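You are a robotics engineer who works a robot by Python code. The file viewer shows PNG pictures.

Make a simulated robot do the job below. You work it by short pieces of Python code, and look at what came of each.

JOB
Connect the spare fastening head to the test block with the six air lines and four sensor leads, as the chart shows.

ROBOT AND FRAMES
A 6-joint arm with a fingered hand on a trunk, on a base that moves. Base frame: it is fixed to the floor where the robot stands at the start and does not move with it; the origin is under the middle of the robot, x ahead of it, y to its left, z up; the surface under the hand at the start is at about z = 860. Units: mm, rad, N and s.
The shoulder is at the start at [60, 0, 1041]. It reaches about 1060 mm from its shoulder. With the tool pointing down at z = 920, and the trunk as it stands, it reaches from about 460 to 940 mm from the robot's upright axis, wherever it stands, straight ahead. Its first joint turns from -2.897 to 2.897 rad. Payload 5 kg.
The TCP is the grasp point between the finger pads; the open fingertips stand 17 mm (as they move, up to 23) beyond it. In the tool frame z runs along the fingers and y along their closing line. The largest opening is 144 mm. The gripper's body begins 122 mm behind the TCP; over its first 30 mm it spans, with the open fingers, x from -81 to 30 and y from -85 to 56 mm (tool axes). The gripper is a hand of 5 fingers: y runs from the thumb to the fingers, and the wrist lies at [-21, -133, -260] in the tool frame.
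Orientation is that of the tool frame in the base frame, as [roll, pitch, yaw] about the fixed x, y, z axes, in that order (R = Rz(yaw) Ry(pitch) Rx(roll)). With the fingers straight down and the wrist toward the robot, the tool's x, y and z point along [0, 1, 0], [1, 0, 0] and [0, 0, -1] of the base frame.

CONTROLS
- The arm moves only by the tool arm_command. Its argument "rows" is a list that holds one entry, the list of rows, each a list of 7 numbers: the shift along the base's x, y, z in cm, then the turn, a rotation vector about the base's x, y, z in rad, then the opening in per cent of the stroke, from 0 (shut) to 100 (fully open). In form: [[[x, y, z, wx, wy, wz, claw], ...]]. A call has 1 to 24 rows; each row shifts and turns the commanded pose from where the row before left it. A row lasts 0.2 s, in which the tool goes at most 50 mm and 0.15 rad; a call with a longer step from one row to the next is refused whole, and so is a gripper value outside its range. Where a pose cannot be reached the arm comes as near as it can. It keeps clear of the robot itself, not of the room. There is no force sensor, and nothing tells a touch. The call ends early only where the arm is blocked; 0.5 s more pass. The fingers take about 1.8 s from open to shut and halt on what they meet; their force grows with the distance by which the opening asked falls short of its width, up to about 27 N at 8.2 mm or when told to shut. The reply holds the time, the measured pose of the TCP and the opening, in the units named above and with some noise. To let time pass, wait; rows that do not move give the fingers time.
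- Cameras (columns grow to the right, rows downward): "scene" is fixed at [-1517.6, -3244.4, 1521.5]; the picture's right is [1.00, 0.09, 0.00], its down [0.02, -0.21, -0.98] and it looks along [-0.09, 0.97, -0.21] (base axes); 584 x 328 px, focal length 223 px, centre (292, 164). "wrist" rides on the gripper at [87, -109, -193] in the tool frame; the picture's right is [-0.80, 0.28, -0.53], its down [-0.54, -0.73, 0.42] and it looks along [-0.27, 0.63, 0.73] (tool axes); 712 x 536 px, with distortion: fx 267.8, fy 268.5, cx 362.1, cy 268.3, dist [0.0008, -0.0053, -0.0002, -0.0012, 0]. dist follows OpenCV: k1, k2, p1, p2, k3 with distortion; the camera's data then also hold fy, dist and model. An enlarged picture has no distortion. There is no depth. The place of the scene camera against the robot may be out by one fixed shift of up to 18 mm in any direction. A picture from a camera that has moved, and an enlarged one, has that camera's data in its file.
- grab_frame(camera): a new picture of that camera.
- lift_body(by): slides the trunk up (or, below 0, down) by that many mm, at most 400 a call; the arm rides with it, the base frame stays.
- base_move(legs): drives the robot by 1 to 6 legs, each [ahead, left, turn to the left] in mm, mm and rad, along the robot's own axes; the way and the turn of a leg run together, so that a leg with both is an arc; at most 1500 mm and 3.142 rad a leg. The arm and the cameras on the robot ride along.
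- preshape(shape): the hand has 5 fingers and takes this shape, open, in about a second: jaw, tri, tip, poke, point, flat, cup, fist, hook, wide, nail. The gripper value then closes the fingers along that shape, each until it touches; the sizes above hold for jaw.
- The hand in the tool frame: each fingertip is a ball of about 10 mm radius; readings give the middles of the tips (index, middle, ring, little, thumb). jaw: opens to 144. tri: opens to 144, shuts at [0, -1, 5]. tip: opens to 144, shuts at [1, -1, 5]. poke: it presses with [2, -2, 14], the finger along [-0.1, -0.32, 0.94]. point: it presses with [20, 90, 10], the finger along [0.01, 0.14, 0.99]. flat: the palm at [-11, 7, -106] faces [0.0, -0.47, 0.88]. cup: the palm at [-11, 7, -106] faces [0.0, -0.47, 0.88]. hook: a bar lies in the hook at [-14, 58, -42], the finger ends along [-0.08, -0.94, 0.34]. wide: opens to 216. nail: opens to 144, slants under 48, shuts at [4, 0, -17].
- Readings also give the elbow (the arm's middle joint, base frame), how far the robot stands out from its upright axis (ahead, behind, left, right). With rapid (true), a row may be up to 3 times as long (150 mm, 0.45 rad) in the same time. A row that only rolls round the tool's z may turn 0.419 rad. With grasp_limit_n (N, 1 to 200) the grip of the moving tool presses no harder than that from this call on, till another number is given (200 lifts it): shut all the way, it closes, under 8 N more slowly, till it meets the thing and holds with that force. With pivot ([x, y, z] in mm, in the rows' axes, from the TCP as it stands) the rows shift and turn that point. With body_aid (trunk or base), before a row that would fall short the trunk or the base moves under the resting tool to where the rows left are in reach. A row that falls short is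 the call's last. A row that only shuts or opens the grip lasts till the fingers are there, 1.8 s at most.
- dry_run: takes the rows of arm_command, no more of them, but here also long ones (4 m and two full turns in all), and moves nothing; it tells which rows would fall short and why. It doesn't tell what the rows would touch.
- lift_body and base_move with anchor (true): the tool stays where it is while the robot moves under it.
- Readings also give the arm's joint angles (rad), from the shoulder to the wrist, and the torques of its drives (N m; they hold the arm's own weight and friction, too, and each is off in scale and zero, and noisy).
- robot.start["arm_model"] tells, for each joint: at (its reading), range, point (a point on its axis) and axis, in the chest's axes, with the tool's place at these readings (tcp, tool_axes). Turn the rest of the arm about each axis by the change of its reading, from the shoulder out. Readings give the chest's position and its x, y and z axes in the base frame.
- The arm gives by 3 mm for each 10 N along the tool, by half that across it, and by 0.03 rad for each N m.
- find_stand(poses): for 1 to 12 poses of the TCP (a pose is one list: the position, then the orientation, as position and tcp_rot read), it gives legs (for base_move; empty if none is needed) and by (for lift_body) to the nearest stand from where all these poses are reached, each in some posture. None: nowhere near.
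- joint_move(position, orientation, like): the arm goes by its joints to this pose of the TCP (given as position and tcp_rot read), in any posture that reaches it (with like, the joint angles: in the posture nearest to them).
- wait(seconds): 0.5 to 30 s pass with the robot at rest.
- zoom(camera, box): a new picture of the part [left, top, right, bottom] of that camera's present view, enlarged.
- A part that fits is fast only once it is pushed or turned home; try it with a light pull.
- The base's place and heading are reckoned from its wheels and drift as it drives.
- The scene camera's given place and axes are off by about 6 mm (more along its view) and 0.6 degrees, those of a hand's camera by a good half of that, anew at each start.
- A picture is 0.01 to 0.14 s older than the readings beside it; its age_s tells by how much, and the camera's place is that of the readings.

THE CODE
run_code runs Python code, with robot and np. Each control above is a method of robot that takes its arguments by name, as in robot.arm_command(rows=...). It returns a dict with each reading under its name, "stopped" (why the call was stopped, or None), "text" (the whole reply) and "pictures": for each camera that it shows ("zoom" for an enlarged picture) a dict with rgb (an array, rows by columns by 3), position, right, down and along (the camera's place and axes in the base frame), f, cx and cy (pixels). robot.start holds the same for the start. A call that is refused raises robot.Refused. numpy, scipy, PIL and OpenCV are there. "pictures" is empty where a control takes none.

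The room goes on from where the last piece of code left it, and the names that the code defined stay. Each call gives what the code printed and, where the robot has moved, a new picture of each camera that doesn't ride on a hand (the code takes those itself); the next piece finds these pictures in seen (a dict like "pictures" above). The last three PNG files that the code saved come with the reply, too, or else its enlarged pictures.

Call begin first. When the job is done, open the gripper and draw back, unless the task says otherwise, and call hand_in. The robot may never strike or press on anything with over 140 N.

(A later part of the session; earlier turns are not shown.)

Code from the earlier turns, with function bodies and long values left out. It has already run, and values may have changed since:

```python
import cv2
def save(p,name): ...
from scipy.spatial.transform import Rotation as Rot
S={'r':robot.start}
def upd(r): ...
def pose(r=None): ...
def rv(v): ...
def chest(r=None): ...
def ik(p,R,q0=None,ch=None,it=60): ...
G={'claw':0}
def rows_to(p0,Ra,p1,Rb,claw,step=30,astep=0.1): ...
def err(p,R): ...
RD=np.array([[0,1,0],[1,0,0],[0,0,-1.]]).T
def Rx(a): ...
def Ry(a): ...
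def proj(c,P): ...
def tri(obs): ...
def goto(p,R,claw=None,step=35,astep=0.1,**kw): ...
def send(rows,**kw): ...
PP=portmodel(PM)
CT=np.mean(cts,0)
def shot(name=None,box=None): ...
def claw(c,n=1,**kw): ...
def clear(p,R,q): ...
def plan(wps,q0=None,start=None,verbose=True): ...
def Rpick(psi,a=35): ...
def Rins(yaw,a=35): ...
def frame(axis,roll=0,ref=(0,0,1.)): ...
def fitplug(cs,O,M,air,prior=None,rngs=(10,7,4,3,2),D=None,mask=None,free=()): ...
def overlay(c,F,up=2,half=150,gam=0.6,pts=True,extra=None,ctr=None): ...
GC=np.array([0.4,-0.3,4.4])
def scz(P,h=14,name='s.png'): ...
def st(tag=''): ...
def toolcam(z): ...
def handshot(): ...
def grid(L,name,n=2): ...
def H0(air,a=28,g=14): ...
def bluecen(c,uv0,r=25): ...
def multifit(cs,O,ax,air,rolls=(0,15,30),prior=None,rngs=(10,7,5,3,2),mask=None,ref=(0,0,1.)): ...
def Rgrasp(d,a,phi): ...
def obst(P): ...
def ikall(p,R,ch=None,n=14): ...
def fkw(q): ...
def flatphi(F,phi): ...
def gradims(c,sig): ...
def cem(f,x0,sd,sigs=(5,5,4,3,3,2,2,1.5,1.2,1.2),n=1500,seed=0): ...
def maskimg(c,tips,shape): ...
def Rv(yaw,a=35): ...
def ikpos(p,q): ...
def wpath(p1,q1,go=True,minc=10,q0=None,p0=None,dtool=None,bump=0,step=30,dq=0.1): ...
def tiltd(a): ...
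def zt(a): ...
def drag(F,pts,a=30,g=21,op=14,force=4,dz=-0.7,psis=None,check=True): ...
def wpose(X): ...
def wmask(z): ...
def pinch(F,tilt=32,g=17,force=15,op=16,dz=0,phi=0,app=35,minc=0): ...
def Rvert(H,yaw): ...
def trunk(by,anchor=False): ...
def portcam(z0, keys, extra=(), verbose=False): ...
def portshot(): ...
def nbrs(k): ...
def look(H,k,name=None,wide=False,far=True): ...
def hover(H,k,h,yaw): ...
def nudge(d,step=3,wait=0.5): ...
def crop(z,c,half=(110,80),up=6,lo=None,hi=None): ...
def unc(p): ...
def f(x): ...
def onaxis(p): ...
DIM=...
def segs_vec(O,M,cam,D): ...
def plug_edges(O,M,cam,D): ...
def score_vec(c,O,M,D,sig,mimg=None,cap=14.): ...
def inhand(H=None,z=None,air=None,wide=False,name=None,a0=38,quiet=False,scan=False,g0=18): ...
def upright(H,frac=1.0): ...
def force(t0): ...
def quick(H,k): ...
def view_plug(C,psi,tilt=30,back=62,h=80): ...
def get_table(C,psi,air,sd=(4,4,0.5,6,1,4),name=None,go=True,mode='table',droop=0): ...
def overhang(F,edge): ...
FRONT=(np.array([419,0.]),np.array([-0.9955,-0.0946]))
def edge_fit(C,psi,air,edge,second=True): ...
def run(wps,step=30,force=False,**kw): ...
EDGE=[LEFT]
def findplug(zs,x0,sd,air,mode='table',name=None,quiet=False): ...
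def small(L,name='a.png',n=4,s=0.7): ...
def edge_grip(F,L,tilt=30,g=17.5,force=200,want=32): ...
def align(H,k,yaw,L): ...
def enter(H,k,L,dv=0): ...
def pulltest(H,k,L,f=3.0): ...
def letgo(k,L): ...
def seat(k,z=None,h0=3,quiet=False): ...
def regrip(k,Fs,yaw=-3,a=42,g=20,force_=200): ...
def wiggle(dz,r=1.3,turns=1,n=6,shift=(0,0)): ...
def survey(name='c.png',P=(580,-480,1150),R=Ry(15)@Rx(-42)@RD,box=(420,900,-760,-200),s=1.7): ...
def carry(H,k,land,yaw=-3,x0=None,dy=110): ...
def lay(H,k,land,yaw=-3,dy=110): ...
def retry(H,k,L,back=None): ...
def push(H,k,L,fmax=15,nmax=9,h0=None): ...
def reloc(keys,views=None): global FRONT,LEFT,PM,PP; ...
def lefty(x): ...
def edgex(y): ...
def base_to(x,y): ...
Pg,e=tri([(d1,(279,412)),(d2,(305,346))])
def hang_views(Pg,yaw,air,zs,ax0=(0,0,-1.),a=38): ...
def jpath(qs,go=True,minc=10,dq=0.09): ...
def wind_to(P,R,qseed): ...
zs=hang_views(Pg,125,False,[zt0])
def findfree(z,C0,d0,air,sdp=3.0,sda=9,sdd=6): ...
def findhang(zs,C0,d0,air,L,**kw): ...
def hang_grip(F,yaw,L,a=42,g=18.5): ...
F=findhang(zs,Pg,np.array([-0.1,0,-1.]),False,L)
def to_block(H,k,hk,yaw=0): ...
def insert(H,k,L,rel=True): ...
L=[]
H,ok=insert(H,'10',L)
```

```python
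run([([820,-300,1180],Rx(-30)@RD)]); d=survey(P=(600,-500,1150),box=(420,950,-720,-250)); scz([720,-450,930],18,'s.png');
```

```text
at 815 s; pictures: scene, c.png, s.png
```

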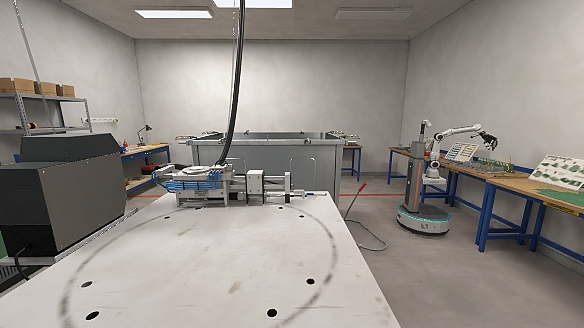

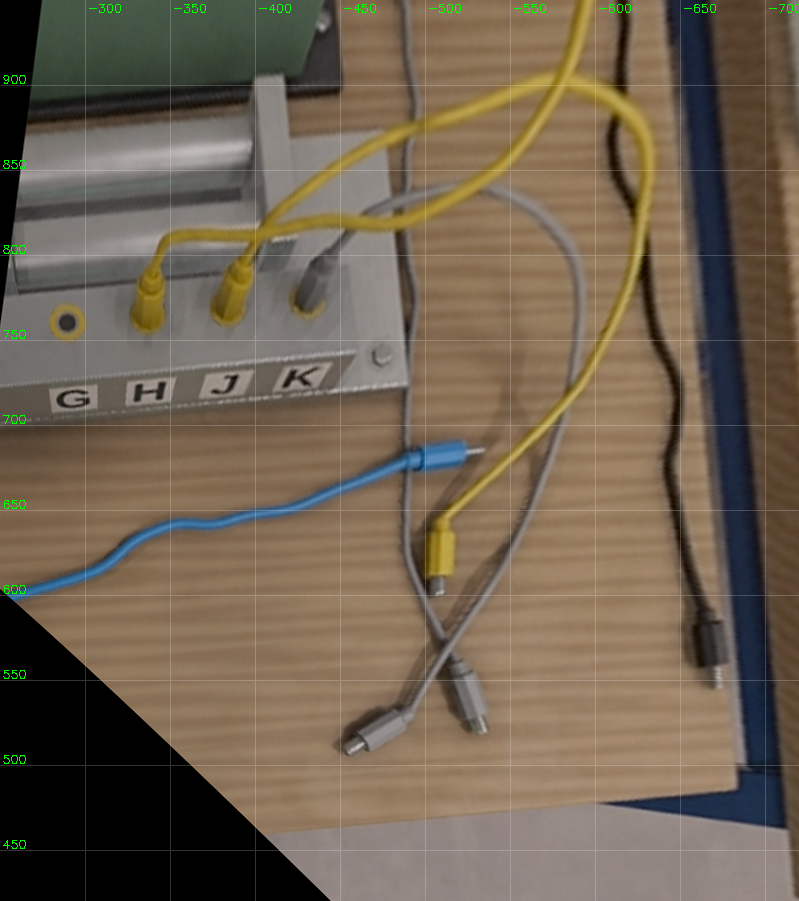

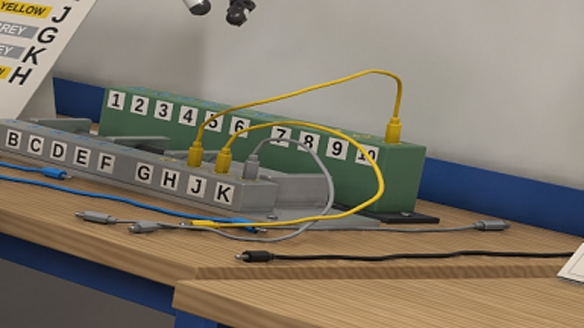

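```python
run([([560,-480,1080],Rpick(140,10))]); 
F=get_table([540,-527],198,False); L=[F['im']]
if F['s']>9:
    z=drag(F,[[500,-545],[edgex(-555)-5,-555]],g=19,op=13,psis=[192,188])
    F=get_table([edgex(-555)-9,-556],188,False,(3,3,2,8,7,14),mode='edge',droop=4); L.append(F['im'])
    if F['s']>8: H=edge_grip(F,L,g=18.5)
small(L); scz([560,-500,900],14,'s.png');
```

```text
wp [ 596.49 -500.23  947.  ] q [ 0.02  0.58  0.    0.46 -2.86  2.86 -3.  ] err 777.7 jump 2.24 |j6| 2.44 lim 0.00 (65.0, 'head', 'litPIP')
Traceback (most recent call last):
  File "code89", line 3, in <module>
    F=get_table([540,-527],198,False); L=[F['im']]
  File "code63", line 7, in get_table
    if go: run([view_plug(np.array(C,float),psi)]); upd(robot.wait(seconds=0.5))
           ~~~^^^^^^^^^^^^^^^^^^^^^^^^^^^^^^^^^^^^
  File "code63", line 22, in run
    if not ok and not force: plan(wps); raise RuntimeError('plan not ok')
                                        ^^^^^^^^^^^^^^^^^^^^^^^^^^^^^^^^^
RuntimeError: plan not ok
at 819 s; pictures: scene
```

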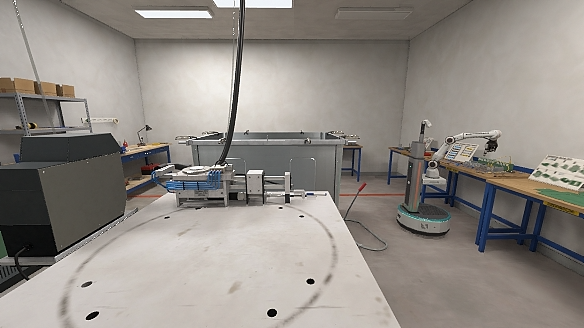

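```python
c_,Rc_=chest()
for dc in [(0,-250,0),(0,-250,90),(0,-350,90)]:
    print(dc)
    for nm,P,R in [('view',*view_plug(np.array([540,-527.]),198)),('drag',[545,-527,878],Rpick(198,30)),('edge',[462,-555,865],Rpick(188,28)),('blk',*view_plug(np.array([575,-667.]),188)),('blkedge',[470,-640,865],Rpick(185,28)),('G',PP['G']+[0,0,20],Rins(-3,38)),('F',PP['F']+[0,0,20],Rins(0,38)),('hang',[420,-440,750],Rins(130,42))]:
        print('  ',nm,*[q for q in ikall(np.array(P),R,ch=(c_+dc,Rc_),n=8) if q[5]>0])
```

```text
(0, -250, 0)
   view
   drag [ 0.17  0.54  0.    1.38 -0.63  2.53 -2.88]
   edge [ 0.32  0.3   0.    1.75 -0.41  2.24 -2.72]
   blk
   blkedge [ 0.48  0.4   0.    1.6  -0.56  2.36 -2.88]
   G [-0.7   0.59  0.    1.26 -1.6   1.71  0.16]
   F [-0.78  0.68  0.    1.12 -1.62  1.78  0.1 ]
   hang
(0, -250, 90)
   view [ 0.12  0.7   0.    1.17 -0.62  2.57 -2.85]
   drag [ 0.17  0.63  0.    1.47 -0.43  2.22 -2.73]
   edge [ 0.32  0.42  0.    1.82 -0.26  1.96 -2.63]
   blk
   blkedge [ 0.48  0.51  0.    1.68 -0.39  2.07 -2.76]
   G [-0.7   0.67  0.    1.36 -1.58  1.6   0.37]
   F [-0.78  0.75  0.    1.23 -1.59  1.66  0.31]
   hang [0.56 0.32 0.   2.56 0.58 1.35 1.94]
(0, -350, 90)
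   view [-0.03  0.69  0.    1.2  -0.41  2.42 -2.6 ]
   drag [ 0.01  0.61  0.    1.51 -0.26  2.11 -2.54]
   edge [ 0.13  0.36  0.    1.9  -0.08  1.84 -2.45]
   blk [ 0.23  0.83  0.    0.95 -0.68  2.71 -2.86]
   blkedge [ 0.31  0.42  0.    1.83 -0.2   1.93 -2.57]
   G [-0.81  0.89  0.    0.98 -1.62  1.82  0.18]
   F [-0.88  1.04  0.    0.72 -1.66  1.92  0.04]
   hang
at 819 s; pictures: none, as the robot has not moved
```

```python
run([([560,-230,1120],Rpick(110,0))]); trunk(1000-chest()[0][2]); base_to(60,-560)
reloc(['C','E','F','G','3','5','7','9'],[([700,-430,1150],Ry(10)@Rx(-10)@RD),([780,-400,1150],Rx(-15)@RD)])
EDGE[0]=FRONT
run([([560,-480,1100],Rpick(140,10))]); 
F=get_table([540,-527],198,False); L=[F['im']]
if F['s']>9:
    z=drag(F,[[500,-545],[edgex(-555)-5,-555]],g=19,op=13,psis=[192,188])
    F=get_table([edgex(-555)-9,-556],188,False,(3,3,2,8,7,14),mode='edge',droop=4); L.append(F['im'])
    if F['s']>8: H=edge_grip(F,L,g=18.5)
small(L); scz([560,-500,900],14,'s.png');
```

```text
chest [63.0, -249.6, 999.4] [ 561.3 -228.2 1208.2]
base [59.9, -556.3, -0.003] None [ 560.4 -533.8 1209.5]
reloc ['C', 'E', 'F', 'G', '3', '5', '7', '9', 'F', 'G', '3', '5', '7', '9'] shift [1.52 0.15] rot 0.09 res 0.92
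plug C [ 541.32 -525.99  866.95] psi 199.8 droop 0.2 roll 1 s 9.8 oh 0.0 170 / 221
down [ 548.9 -522.5  878.7] 19.1 [ 1.4 19.2  5. ] [  0.9 -20.2   4.2] [ -1.89 -24.94 -11.28   1.03   1.72   0.01]
shut [ 548.9 -522.6  878.5] 5.1 [ 0.8 13.1  6.2] [  1.3 -15.8   5.7] [ -1.41 -25.18 -11.12   1.08   1.83  -0.06]
drag [ 503.7 -545.2  878.4] 4.9 [ 0.8 13.1  6.2] [  0.  -14.9   3.3] [ -0.72 -21.94  -9.54   0.48   1.29  -0.08]
drag [ 471.8 -554.1  878.4] 4.9 [ 0.8 13.1  6.2] [  0.  -14.9   3.3] [ -1.78 -21.01  -9.7    0.8    1.59   0.06]
plug C [ 466.07 -555.81  866.82] psi 198.9 droop 0.8 roll -0 s 13.0 oh 20.8 199 / 221
above [ 467.1 -556.1  884.1] 20.3 [ 0.  22.1  6.5] [  0.3 -23.3   4.7] [ -1.36 -21.88 -10.87   0.86   2.06   0.05]
at [ 463.3 -556.9  872.4] 23.6 [ 0.  22.1  6.5] [  0.6 -21.3   3.8] [ -1.03 -20.92 -10.69   0.91   1.32  -0.18]
[ 0.59 -0.25  2.05 -0.2  -0.11  0.01]
shut [ 462.5 -557.3  869.9] 10.8 [ 1.4 14.   6.1] [  1.7 -17.8   3.3] [ -1.43 -21.41 -11.02   1.     1.95  -0.04]
plug C [ 453.76 -561.45  861.62] psi 203.0 droop 5.4 roll 5 s 11.0 oh 34.3 162 / 221
above [ 462.4 -557.4  878.2] 20.6 [ 0.9 22.4  6.2] [ -0.4 -23.1   5. ] [ -1.31 -22.23 -10.63   0.8    2.03   0.05]
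at [ 458.7 -560.2  865.9] 22.4 [ 0.9 22.4  6.2] [  2.7 -22.2   3.5] [ -1.59 -21.07 -11.33   1.12   0.49  -0.44]
[-0.39 -1.33  0.35 -0.22  0.06 -0.43]
shut [ 460.2 -561.   865.7] 11.7 [ 0.7 13.   6.4] [  2.6 -18.2   4. ] [ -1.59 -21.9  -11.34   1.11   1.78  -0.09]
plug C [ 450.54 -560.04  857.01] psi 199.7 droop 13.1 roll 3 s 13.0 oh 36.9 181 / 219
above [ 461.6 -556.6  876.8] 21.0 [ 1.4 21.4  6.9] [  0.2 -22.4   5.7] [ -1.28 -21.19 -10.76   0.91   2.06   0.07]
at [ 454.8 -558.5  861.8] 28.3 [ 0.6 20.7  5. ] [  1.1 -22.3   3. ] [ -0.96 -20.48 -11.65   1.19   1.17  -0.24]
[-1.92 -0.99 -0.01  0.11 -0.07  0.01]
shut [ 455.2 -558.1  861.5] 9.7 [ 0.4 14.2  6.5] [  0.9 -16.3   3.9] [ -1.45 -21.17 -10.8    1.02   1.85   0.02]
hand tip [23.16 -1.47 19.5 ] tilt 38.1 skew -1.6 grip -15.5 off [ 1.62 -0.1  -2.07] pri [-0.16 -0.39 -1.1 ] 100 / 221 38:8.9 38:8.9 38:8.9
 [ 456.  -558.   906.2] 10.9 [ 0.4 14.2  6.5] [  0.9 -16.3   3.9] [ -0.9  -20.3  -11.38   0.91   2.07   0.07]
at 877 s; pictures: scene, a.png, s.png
```

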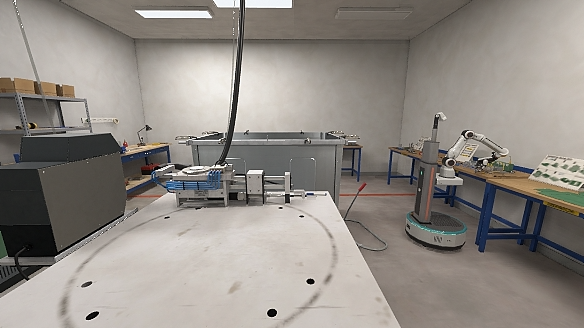

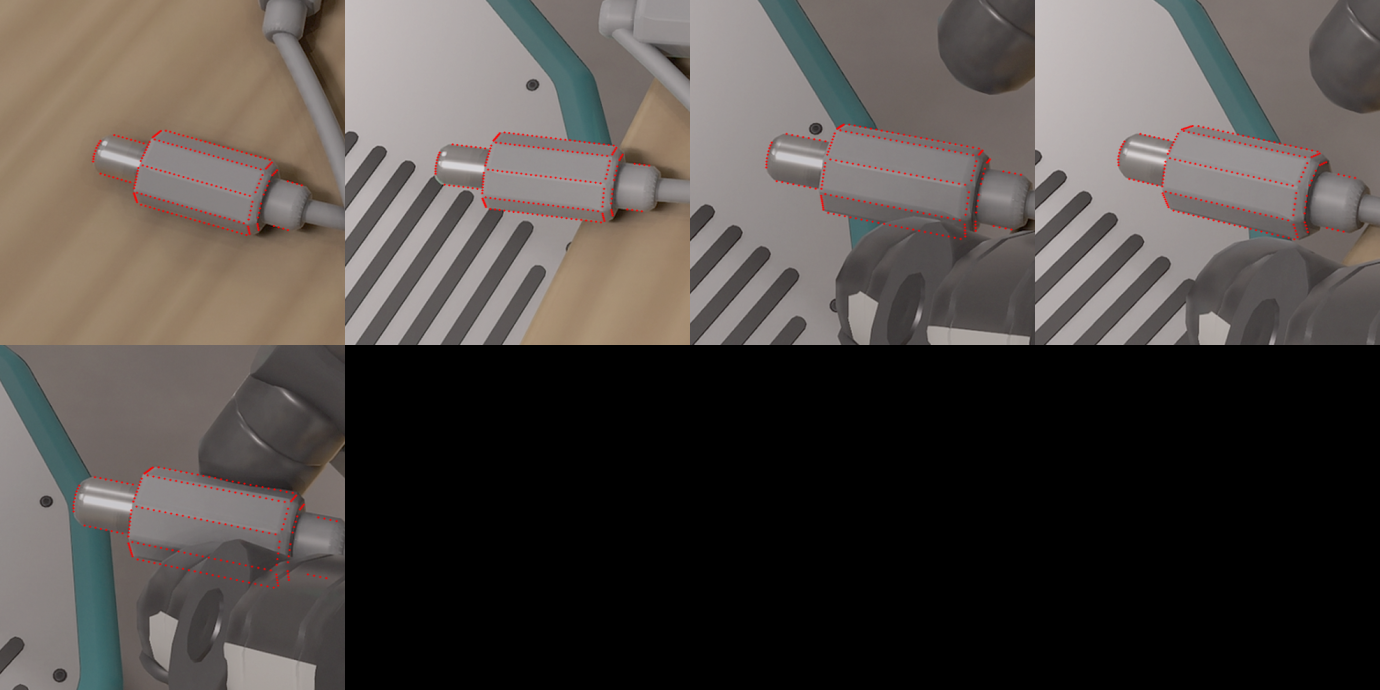

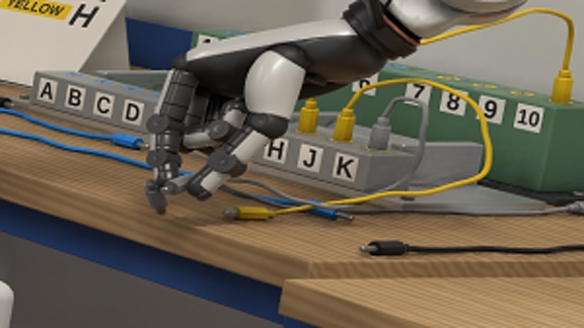

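```python
run([([460,-555,980],Rpick(195,20)),([470,-545,1060],Rpick(170,5))],step=12); upd(robot.wait(seconds=0.5)); scz([600,-500,920],20,'a.png')
run([([490,-530,1180],Rpick(140,0))],step=12); upd(robot.wait(seconds=0.5)); scz([600,-500,960],24,'b.png'); shot('c.png');
```

```text
at 885 s; pictures: scene, a.png, b.png, c.png
```

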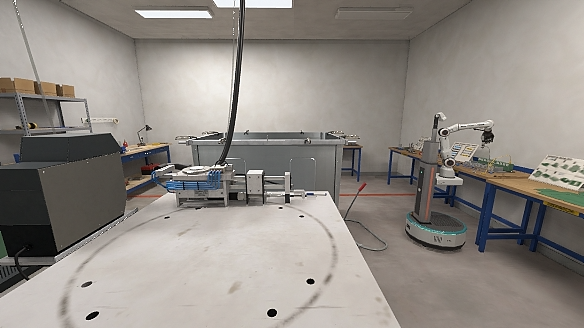

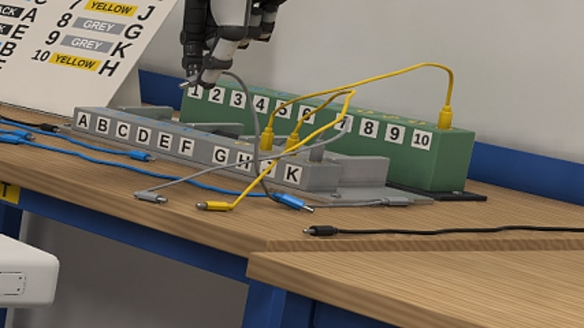

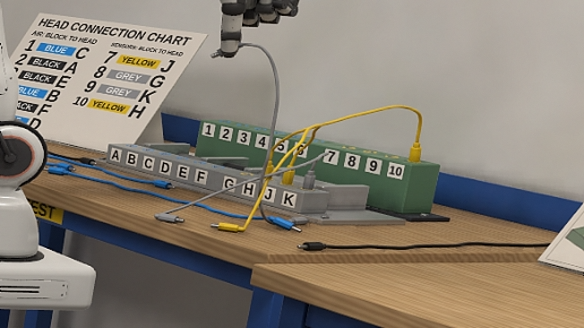

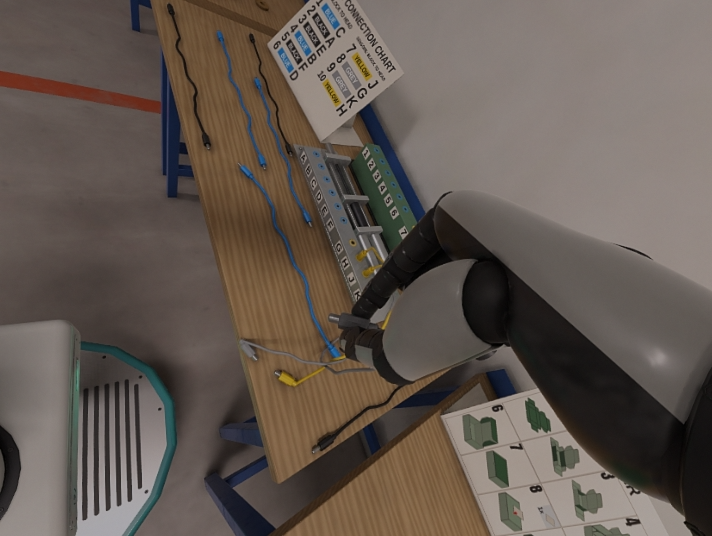

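```python
trunk(1080-chest()[0][2]); run([([500,-530,1360],Rpick(120,0))],step=10); upd(robot.wait(seconds=1)); scz([600,-500,1050],28,'a.png')
run([([500,-520,1450],Rpick(105,-10))],step=10); upd(robot.wait(seconds=1)); scz([600,-500,1050],28,'b.png');
```

```text
chest [61.1, -555.8, 1080.5] [ 489.8 -530.  1260.3]
at 894 s; pictures: scene, a.png, b.png
```

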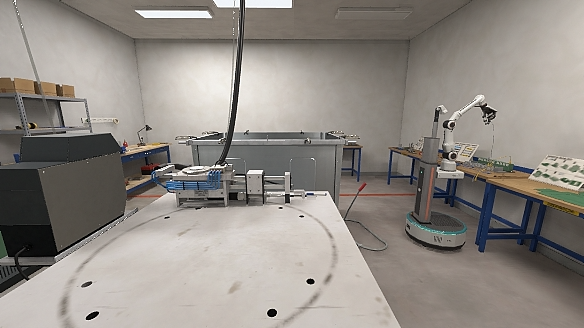

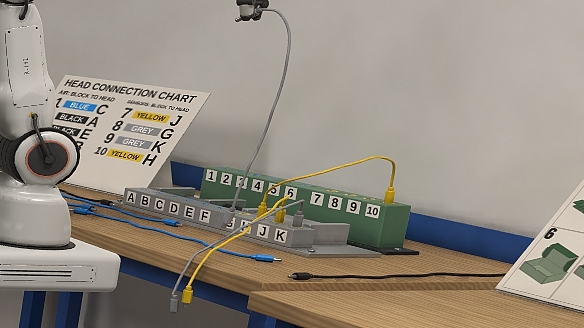

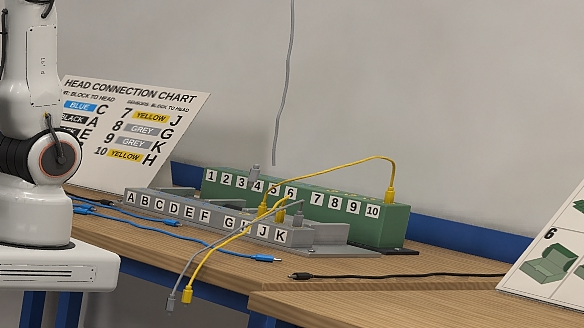

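```python
upd(robot.wait(seconds=6)); scz([520,-540,1050],22,'b.png'); shot('a.png');
```

```text
at 904 s; pictures: scene, b.png, a.png
```

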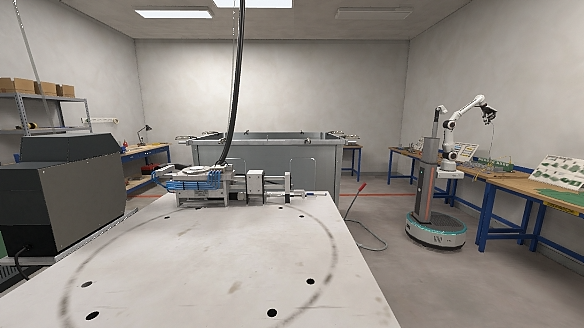

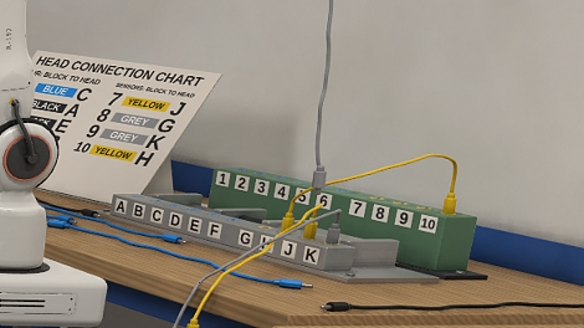

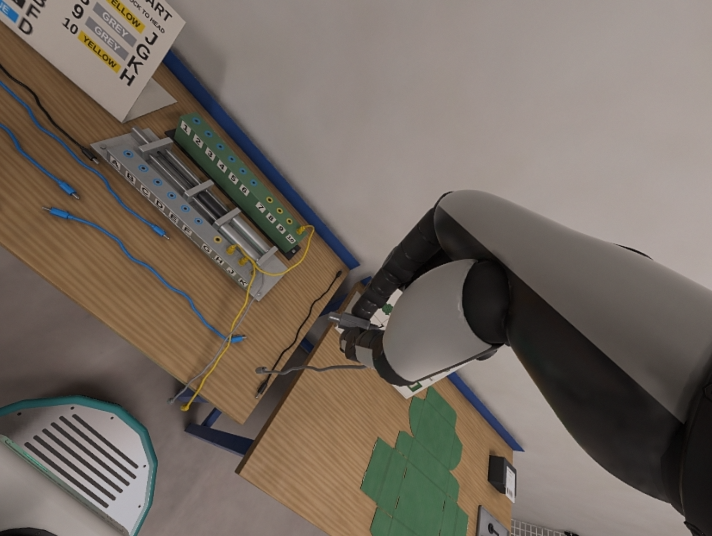

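```python
run([([500,-520,1400],Rpick(95,-10))],step=10); base_to(60,-250); upd(robot.wait(seconds=3))
reloc(['A','B','C','D','E','F','1','2','3','4'])
def lay(H,k,land,yaw=-3,dy=90):
    P=PP[k]; a=np.array([land[0],land[1]+dy]); b=P[:2]; Ri=Rvert(H,yaw)
    run([(np.r_[a+[25,0],1320],Rpick(90,-25))],step=12); upd(robot.wait(seconds=1.5)); run([(np.r_[a,1250],Rpick(90,-35))],step=12); trunk(950-chest()[0][2],True)
    run([(np.r_[a,1180],Ri)],step=12); upd(robot.wait(seconds=1))
    run([(np.r_[a+[10,0],1060],Ri),(np.r_[a+(b-a)*0.35,1010],Ri),(np.r_[a+(b-a)*0.8,990],Ri),(P+[0,0,60],Ri)],step=12); upd(robot.wait(seconds=0.5))
c_,Rc_=chest(); Ri=Rvert(H,-3)
for P in ([410,-200,1180],[420,-200,1060],[530,-230,1010]): print(ik(P,Ri,[0.2,0,0,1.8,-1.2,0.8,0],ch=(np.r_[c_[:2],950],Rc_)))
```

```text
base [63.1, -249.2, -0.005] None [ 500.3 -212.7 1399.2]
reloc ['A', 'B', 'C', 'D', 'E', 'F', '1', '2', '3', '4'] shift [0.73 0.08] rot -0.26 res 0.16
(array([-1.  , -0.43,  0.  ,  1.94, -1.93,  2.33, -0.32]), np.float64(0.00849816307432655))
(array([-0.97, -0.42,  0.  ,  2.22, -1.72,  2.05,  0.09]), np.float64(6.455056051200711e-05))
(array([-0.66, -0.22,  0.  ,  2.19, -1.6 ,  1.59,  0.31]), np.float64(0.003489106549442474))
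at 917 s; pictures: scene, 1176_zoom.png, 1177_zoom.png, 1178_zoom.png
```

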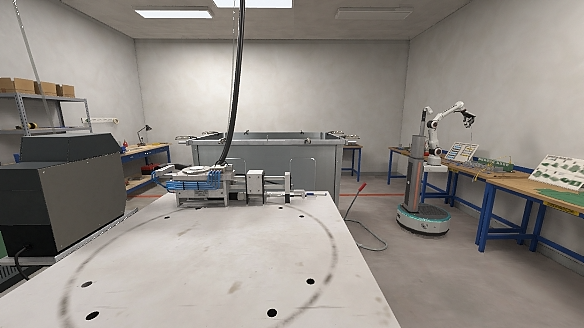

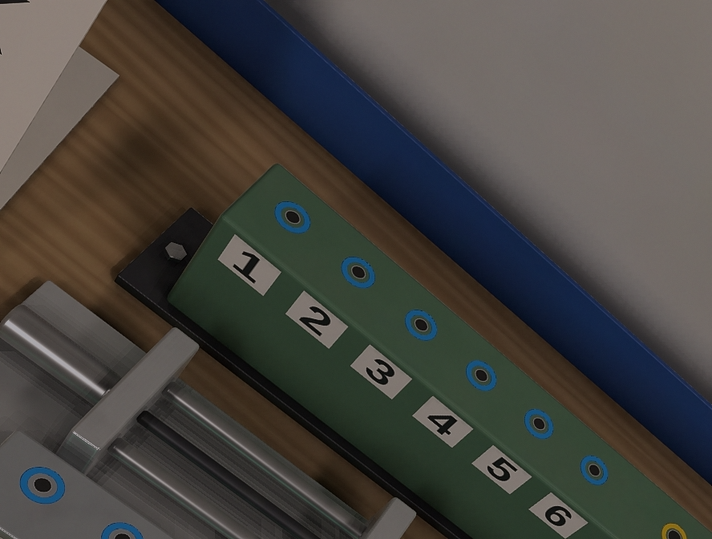

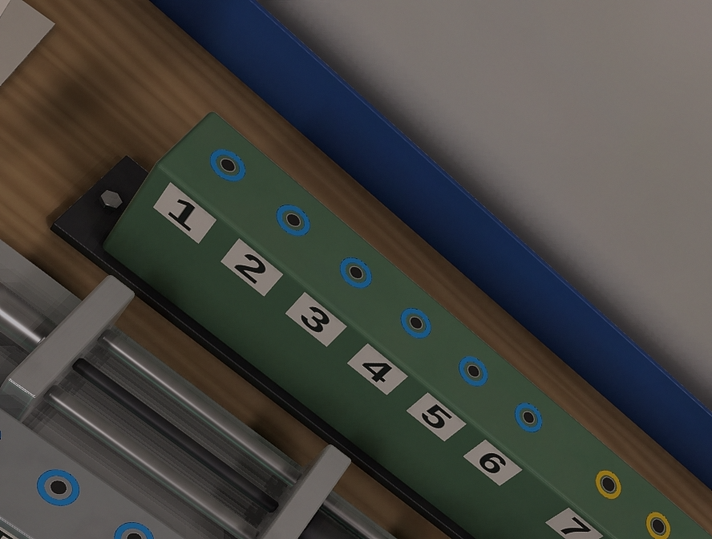

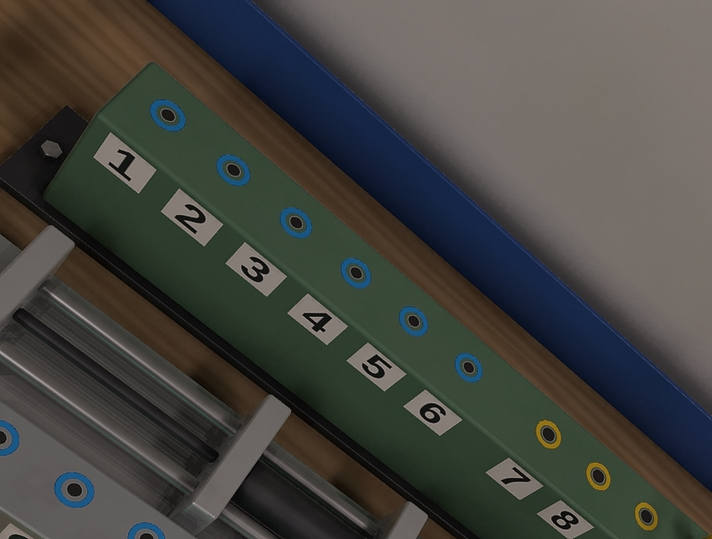

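```python
def base_to(x,y,anchor=False):
    bx,by,h=S['r']['robot x, y, heading']; d=np.array([x-bx,y-by]); a=d@[np.cos(h),np.sin(h)]; l=d@[-np.sin(h),np.cos(h)]
    kw=dict(anchor=True) if anchor else {}
    r=upd(robot.base_move(legs=[[float(a),float(l),0.0]],**kw)); G['cmd']=None
    print('base',r['robot x, y, heading'],r['stopped'],pose()[0])
base_to(-40,-170,True)
reloc(['A','C','E','F','1','3','5'])
lay(H,'G',[405,-290]); scz([600,-400,900],18,'s.png'); L=[]
H=align(H,'G',-3,L); small(L,s=1.0)
```

```text
base [-39.3, -170.9, -0.004] None [ 501.5 -213.5 1398.7]
reloc ['A', 'C', 'E', 'F', '1', '3', '5'] shift [-0.09 -1.38] rot 0.02 res 0.11
chest [-39.5, -168.1, 950.7] [ 404.  -201.  1250.5]
hand tip [28.47  1.56  9.97] tilt 12.2 skew 3.2 grip -16.0 off [ 0.09  0.33 -0.52] pri [0.55 0.84 1.12] 108 / 232 12:8.0 12:8.0 18:7.2
hand tip [28.61  1.32  9.28] tilt 11.7 skew 3.6 grip -16.3 off [ 0.19  0.58 -1.12] pri [0.96 0.58 0.52] 114 / 232 12:8.3 12:8.1 12:8.1
ring G bad (np.float64(10.961652169222452), np.int64(7), 0.08357356488704681)
rings [] dx [0. 0. 0.] [0. 0. 0.] res None
tip-port [ 1.    2.39 16.25] depth -1.75 lat 1.91 lean [0.44 0.67]
hand tip [29.06  2.39  6.6 ] tilt 7.0 skew 5.0 grip -16.4 off [ 0.16  0.27 -1.48] pri [0.45 0.81 1.25] 79 / 216 7:6.8 7:6.8 7:6.7
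ring G bad (np.float64(8.50181975029453), np.int64(8), 0.1911957710981369)
ring F bad (np.float64(9.53493291412192), np.int64(7), 0.05750139057636261)
ring D bad (np.float64(9.357589954919021), np.int64(13), 0.11768510937690735)
ring E bad (np.float64(9.690058879504488), np.int64(16), 0.11124588549137115)
rings [] dx [0. 0. 0.] [0. 0. 0.] res None
tip-port [1.3  2.39 3.83] depth -1.60 lat 2.20 lean [2.05 5.29]
hand tip [28.97  2.7   5.73] tilt 4.6 skew 4.9 grip -16.7 off [ 0.04  0.54 -1.09] pri [0.9  1.3  0.59] 109 / 232 5:5.8 4:5.4 3:5.2
ring G bad (np.float64(9.579066718722485), np.int64(10), 0.17490136623382568)
rings [] dx [0. 0. 0.] [0. 0. 0.] res None
tip-port [0.33 0.84 2.69] depth -0.61 lat 0.67 lean [2.12 7.66]
at 958 s; pictures: scene, s.png, a.png
```

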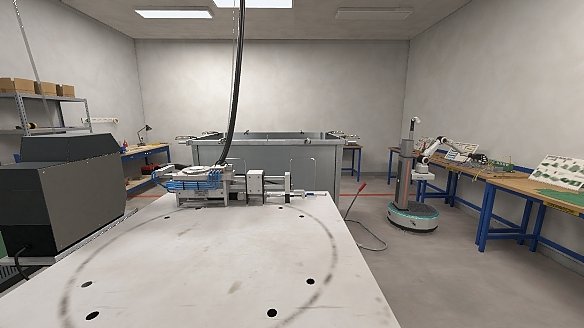

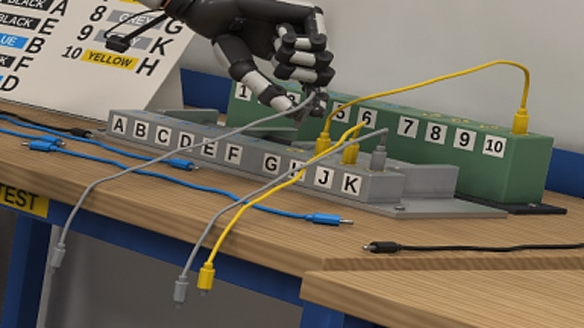

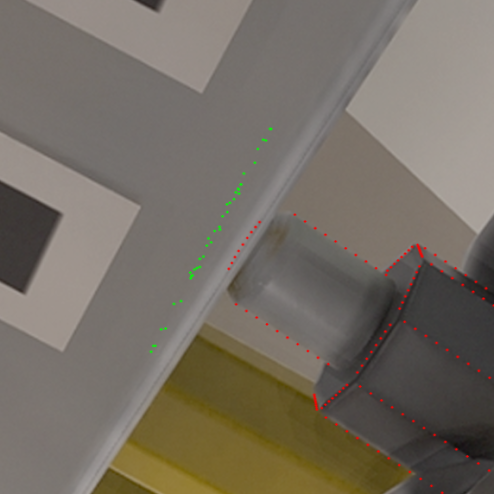

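```python
p,R=pose(); print(clear(p,R,np.array(S['r']['joint angles']))[:3], p+R@CT); st()
t0=np.array(S['r']['joint torques'])
nudge([-0.3,-0.8,-5],step=1.5); st(); print(force(t0))
def repivot(H,k,a_new,yaw,shift=(0,0,0)):
    p,R=G['cmd']; tips=S['r']['fingertips']; mid=(np.array(tips[0])+np.array(tips[4]))/2; piv=p+R@mid
    Rn=Rins(yaw,a_new); w=Rot.from_matrix(Rn@R.T).as_rotvec(); n=int(np.ceil(np.linalg.norm(w)/0.04)); rows=[]; p0,Ra=p,R
    for i in range(1,n+1):
        Q=rv(w*i/n); pp=piv+Q@(p-piv)+np.array(shift)*min(1,3*i/n); rows+=rows_to(p0,Ra,pp,Q@R,G['claw']); p0,Ra=pp,Q@R
    send(rows); G['cmd']=(p0,Ra); upd(robot.wait(seconds=0.5))
repivot(H,'G',40,-3,shift=(0.8,3.4,0)); st(); print(force(t0))
H=inhand(air=False,a0=38,g0=16); H=look(H,'G',name='a.png')
```

```text
[(-4.0, 'head', 'idxmid'), (19.0, 'table', 'cam'), (90.0, 'block', 'idxmcp')] [630.73 -81.12 903.49]
 [ 732.4 -293.   941.2] 9.9 [ 1.3 13.8  5.3] [  1.3 -15.    3.9] [ -1.35 -30.19 -15.08  -2.7    0.34   0.36]
 [ 732.4 -294.7  938.8] 10.4 [ 1.3 13.8  5.3] [  1.7 -15.    3.8] [ -1.71 -27.95 -13.71  -1.89   0.43   0.52]
[ 0.08 -0.52  3.33]
 [ 732.9 -290.4  940. ] 10.4 [ 0.5 13.8  5.1] [  3.8 -16.7   3.4] [ -1.4  -28.28 -16.4   -2.29  -0.61   0.34]
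[-8.32  1.22  2.82]
hand tip [30.2   5.1   5.93] tilt 6.9 skew 11.5 grip -17.6 off [ 0.12  0.45 -1.72] pri [0.75 1.54 0.52] 72 / 216 11:6.2 18:6.0 20:5.6
hand tip [29.6   2.77  2.24] tilt -1.1 skew 7.0 grip -16.6 off [-0.08  0.43 -1.49] pri [ 0.71 -0.36  0.29] 103 / 216 -2:9.1 -2:9.1 -1:9.0
rings [('G', np.float64(0.69)), ('F', np.float64(0.74)), ('D', np.float64(1.0)), ('E', np.float64(1.0))] dx [-0.8   0.42 -0.15] [-0.02 -0.07 -0.01] res 0.6217087305762999
tip-port [ 2.49 17.68  5.06] depth -14.85 lat 9.91 lean [ 8.97 36.76]
at 969 s; pictures: scene, a.png
```

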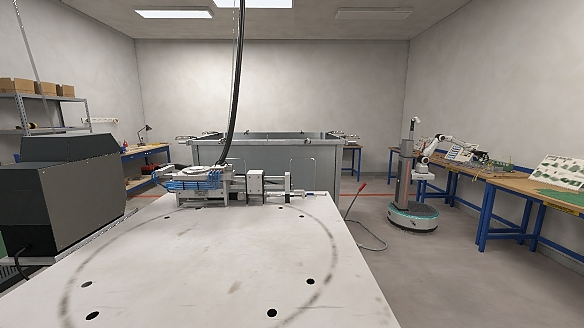

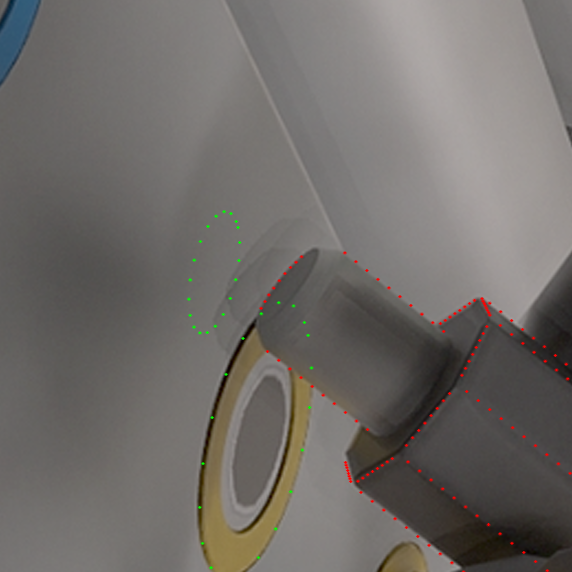

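```python
def tilt_in(H,k,L,z0=0.6,z1=-2.5):
    e=H['e']; d=H['d']; Lg=H['g']+DIM[H['air']]['Lp']; hv=d[:2]/np.linalg.norm(d[:2])
    nudge([0,0,max(0,5-e[2])],wait=0); nudge(np.r_[-e[:2]+0.6*hv,0],step=5); H=look(H,k,far=False); e=H['e']; d=H['d']; L.append(H['im'])
    t0=np.array(S['r']['joint torques'])
    nudge(np.r_[-e[:2]+0.6*hv,0],wait=0); nudge([0,0,z0-e[2]],step=1.5); print('F',force(t0)); L.append(quick(H,k))
    th=np.arccos(-d[2]); p,R=G['cmd']; rows=[]; p0=p; g0=np.r_[-np.sin(th)*hv,np.cos(th)]*Lg
    for i in range(1,13):
        a=th*(1-i/12); pp=p+np.r_[-np.sin(a)*hv,np.cos(a)]*Lg-g0+[0,0,(z1-z0)*i/12]; rows+=rows_to(p0,R,pp,R,G['claw']); p0=pp
    send(rows); G['cmd']=(p0,R); upd(robot.wait(seconds=0.5)); st(); print('F',force(t0))
    H=inhand(air=H['air'],a0=H['tilt']+np.degrees(th)*0.9,g0=H['g']); H=look(H,k,far=False); H['t0']=t0; L.append(H['im']); return H
L=[]; H=tilt_in(H,'G',L); small(L,s=0.9)
```

```text
hand tip [29.04  2.3   2.9 ] tilt -1.4 skew 5.1 grip -16.4 off [-0.06  0.39 -0.89] pri [0.64 0.66 0.24] 108 / 216 -1:8.5 -1:8.5 -1:8.4
rings [('G', np.float64(0.69))] dx [ 0.29  0.52 -0.03] [-0.05  0.03 -0.01] res 0.11297262135180403
tip-port [-0.83 -0.15  4.74] depth -0.26 lat -0.80 lean [ 7.11 37.21]
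F [ 1.06 -0.4  -0.51]
 [ 735.  -290.7  940. ] 12.2 [ 0.5 14.2  4.5] [  2.1 -15.1   3.5] [ -1.26 -28.53 -16.49  -2.29  -0.63   0.34]
F [ 0.77 -0.08 -0.45]
hand tip [28.57  3.54  4.95] tilt 1.5 skew 6.7 grip -16.4 off [-0.05  0.38  0.24] pri [0.63 0.74 0.65] 94 / 216 1:7.6 16:5.8 17:5.6
hand tip [28.61  2.9   3.9 ] tilt -1.0 skew 5.3 grip -16.4 off [-0.03  0.44  0.38] pri [0.74 0.14 0.63] 98 / 216 -2:9.7 -2:9.7 -2:9.5
rings [('G', np.float64(0.69)), ('F', np.float64(0.86))] dx [-0.45  0.16 -0.02] [ 0.   -0.03 -0.01] res 0.149079470627651
tip-port [ 4.79 16.54  4.7 ] depth -12.93 lat 11.37 lean [ 7.16 36.96]
at 977 s; pictures: scene, a.png
```

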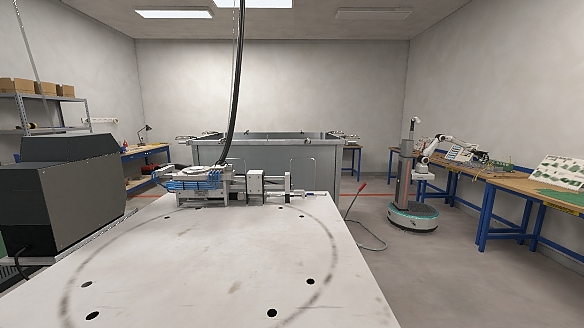

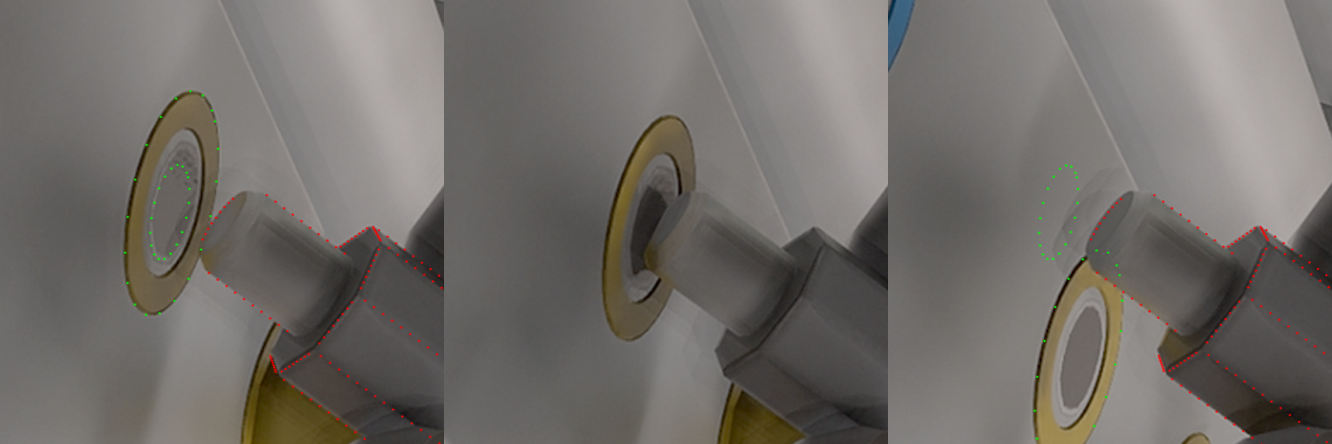

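```python
R=Rins(-3,20); d=R@H['M'][:,2]; w=np.cross(d,[0,d[1],d[2]]/np.linalg.norm(d[1:])); R=rv(w)@R
nudge([0,0,6],wait=0); T=PP['G']+[0,0,8]-R@H['tip']; goto(T,R,step=5,astep=0.05); upd(robot.wait(seconds=0.5))
print(clear(T,R,np.array(S['r']['joint angles']))[:2],T+R@CT)
H=look(H,'G',far=False); L=[H['im']]
H=tilt_in(H,'G',L,z0=-2.8,z1=-4.5); small(L,s=0.9)
```

```text
[(4.0, 'head', 'idxmid'), (56.0, 'table', 'cam')] [624.69 -87.08 941.04]
hand tip [29.07  0.54  0.95] tilt -2.6 skew 4.0 grip -17.0 off [-0.09  0.03 -1.97] pri [0.05 0.45 0.29] 111 / 232 -2:5.7 -2:5.6 -3:5.6
rings [('G', np.float64(0.58))] dx [-0.63  0.48 -0.14] [-0.05 -0.07  0.  ] res 0.15848848437925073
tip-port [-1.36  3.56 10.39] depth -3.79 lat 0.43 lean [-1.36 21.64]
hand tip [29.42  0.91 -0.07] tilt -3.5 skew 4.7 grip -17.3 off [-0.17 -0.1  -2.96] pri [-0.17  0.49  0.35] 76 / 232 -3:5.2 -4:5.2 -3:5.1
rings [('G', np.float64(0.6))] dx [ 0.1   0.57 -0.05] [-0.06  0.01 -0.01] res 0.14310321701283094
tip-port [ 0.12  1.43 10.4 ] depth -1.21 lat 0.77 lean [-0.7  22.46]
F [ 0.48  0.03 -0.55]
 [ 733.8 -292.1  937.5] 8.9 [ 1.7 14.9  6.4] [ -0.4 -14.8   4. ] [ -4.79 -25.4  -13.16  -0.91  -0.41   0.79]
F [-0.5  -4.63  6.42]
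hand tip [27.14  1.94  4.98] tilt -0.6 skew 1.1 grip -15.4 off [-0.02  0.97  0.05] pri [1.62 1.31 0.32] 121 / 216 -1:8.5 -0:8.4 -1:8.2
hand tip [26.98  2.02  5.71] tilt 0.9 skew 1.3 grip -15.3 off [-0.02  0.97  0.09] pri [1.61 1.43 0.35] 112 / 216 1:8.5 1:8.5 1:8.3
ring G bad (np.float64(9.804814457190748), np.int64(33), 0.48861122131347656)
rings [] dx [0. 0. 0.] [0. 0. 0.] res None
tip-port [1.27 4.95 1.19] depth -3.86 lat 3.35 lean [-4.1  18.29]
at 996 s; pictures: scene, a.png
```

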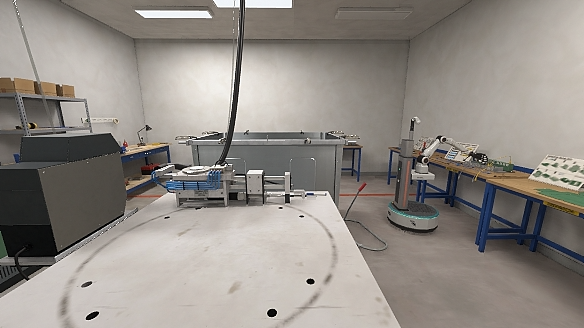

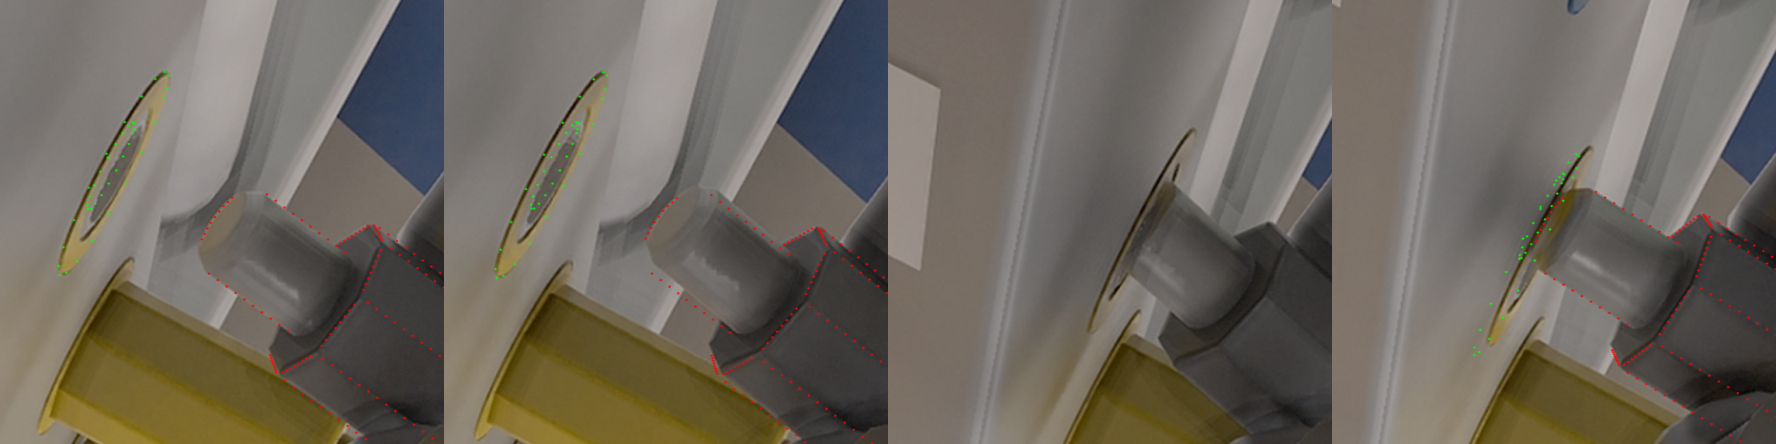

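```python
nudge([0,0,9],step=3); claw(0,n=3,grasp_limit_n=4); upd(robot.wait(seconds=0.5)); st()
H=look(H,'G',far=False,wide=True); L=[H['im']]; e=H['e']; d=H['d']; hv=d[:2]/np.linalg.norm(d[:2])
t0=np.array(S['r']['joint torques'])
nudge(np.r_[-e[:2]-0.3*hv,0],wait=0); nudge([0,0,-3.0-e[2]],step=1.5); print('F',force(t0)); H=look(H,'G',far=False); L.append(H['im'])
for i in range(3):
    if force(t0)[2]>1.5 and i: break
    nudge(np.r_[0.4*hv,-1.0],step=1.5); print('F',force(t0))
H=look(H,'G',far=False); L.append(H['im'])
nudge(np.r_[3*hv,-0.3],step=1); print('F',force(t0)); H=look(H,'G',far=False,wide=True); L.append(H['im']); st()
small(L,s=0.8)
```

```text
[ 734.5 -290.4  943.7] 11.7 [ 0.6 15.3  5.8] [  1.6 -17.4   4.4] [ -1.26 -29.5  -15.75  -2.65  -0.01   0.35]
hand tip [27.56  2.83  1.96] tilt -5.2 skew 6.6 grip -15.8 off [-0.11  0.38 -0.72] pri [0.64 1.13 1.  ] 90 / 208 -6:8.3 -6:8.1 -6:8.0
rings [('G', np.float64(0.53))] dx [-0.97  0.96 -0.23] [-0.1 -0.1  0. ] res 0.24311819379417735
tip-port [-0.15  9.89  7.73] depth -8.89 lat 4.33 lean [ 1.43 23.84]
F [ 0.6  -0.93  0.83]
hand tip [26.34  1.85 -0.54] tilt -8.8 skew 5.6 grip -15.1 off [-0.29  0.68 -1.44] pri [1.13 2.29 0.58] 114 / 208 -8:7.3 -8:7.2 -9:7.2
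rings [('G', np.float64(0.42))] dx [-0.07  0.48 -0.07] [-0.05 -0.01 -0.  ] res 0.17465148975304293
tip-port [-0.14  0.85 -0.96] depth -0.81 lat 0.27 lean [ 0.68 27.14]
F [ 1.55  0.08 -0.81]
F [ 1.59 -0.41 -0.24]
F [ 1.07 -0.15 -0.29]
hand tip [27.87  2.2   9.74] tilt 17.3 skew 7.8 grip -16.1 off [ 0.87 -0.08 -2.75] pri [-0.14  2.52  0.53] 66 / 216 17:1.2 13:0.8 12:0.2
ring G bad (np.float64(9.645838409009837), np.int64(27), 0.6088010668754578)
rings [] dx [0. 0. 0.] [0. 0. 0.] res None
tip-port [ 0.7  -6.34 -8.46] depth 5.95 lat -2.32 lean [1.64 2.22]
F [ 1.14 -0.49 -0.27]
hand tip [32.85  1.19  2.46] tilt 18.0 skew 5.3 grip -18.5 off [  3.6   -0.13 -11.07] pri [-0.21  1.56 -0.04] 78 / 225 19:2.8 18:2.8 19:2.7
rings [('G', np.float64(0.44))] dx [-0.5   0.67 -0.13] [-0.07 -0.05  0.  ] res 0.2187144493130805
tip-port [ -2.28   4.48 -10.91] depth -5.02 lat 0.06 lean [-0.91  1.68]
 [ 733.6 -296.7  930.6] 11.9 [ 1.2 12.4  5. ] [  1.3 -16.    3.9] [ -1.47 -29.66 -15.56  -2.57   0.19   0.35]
at 1010 s; pictures: scene, a.png
```

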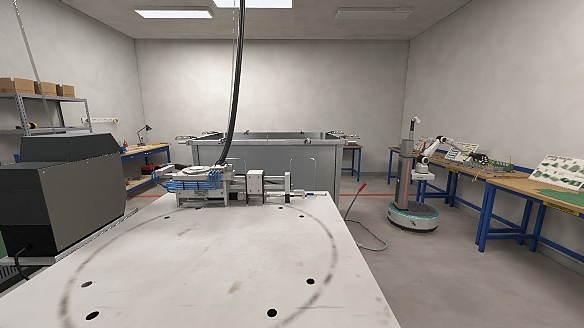

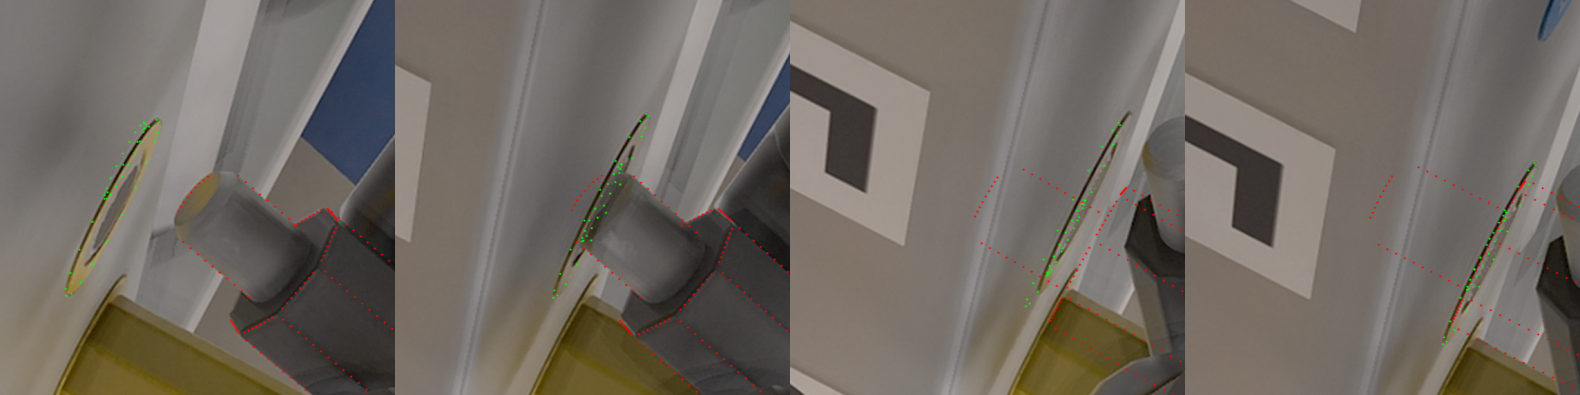

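```python
claw(0,n=2,grasp_limit_n=15); st(); p,R=G['cmd']
run([(p+[0,0,60],R),([640,-250,1080],Rins(0,45)),([540,-200,1220],Rpick(95,-30))],step=20); st()
trunk(1060-chest()[0][2]); run([([520,-100,1360],Rpick(95,-15))],step=20); st(); scz([520,-200,1080],28,'a.png'); save(handshot(),'b.png')
```

```text
[ 733.5 -296.1  930.6] 10.8 [ 1.6 12.6  5.3] [  2.  -14.5   3.8] [ -1.18 -29.71 -15.46  -2.56   0.13   0.35]
 [ 539.5 -197.8 1220.6] 8.4 [ 2.  13.2  5.6] [  2.7 -15.1   4. ] [ -0.97 -15.09 -16.73  -1.67  -2.26   0.25]
chest [-39.4, -169.3, 1058.2] [ 538.6 -197.5 1330.6]
 [ 518.8 -100.7 1360. ] 8.0 [ 2.  13.2  5.6] [  2.7 -15.1   4. ] [ -1.16 -15.44 -15.43  -0.99  -2.25   0.24]
at 1020 s; pictures: scene, a.png, b.png
```

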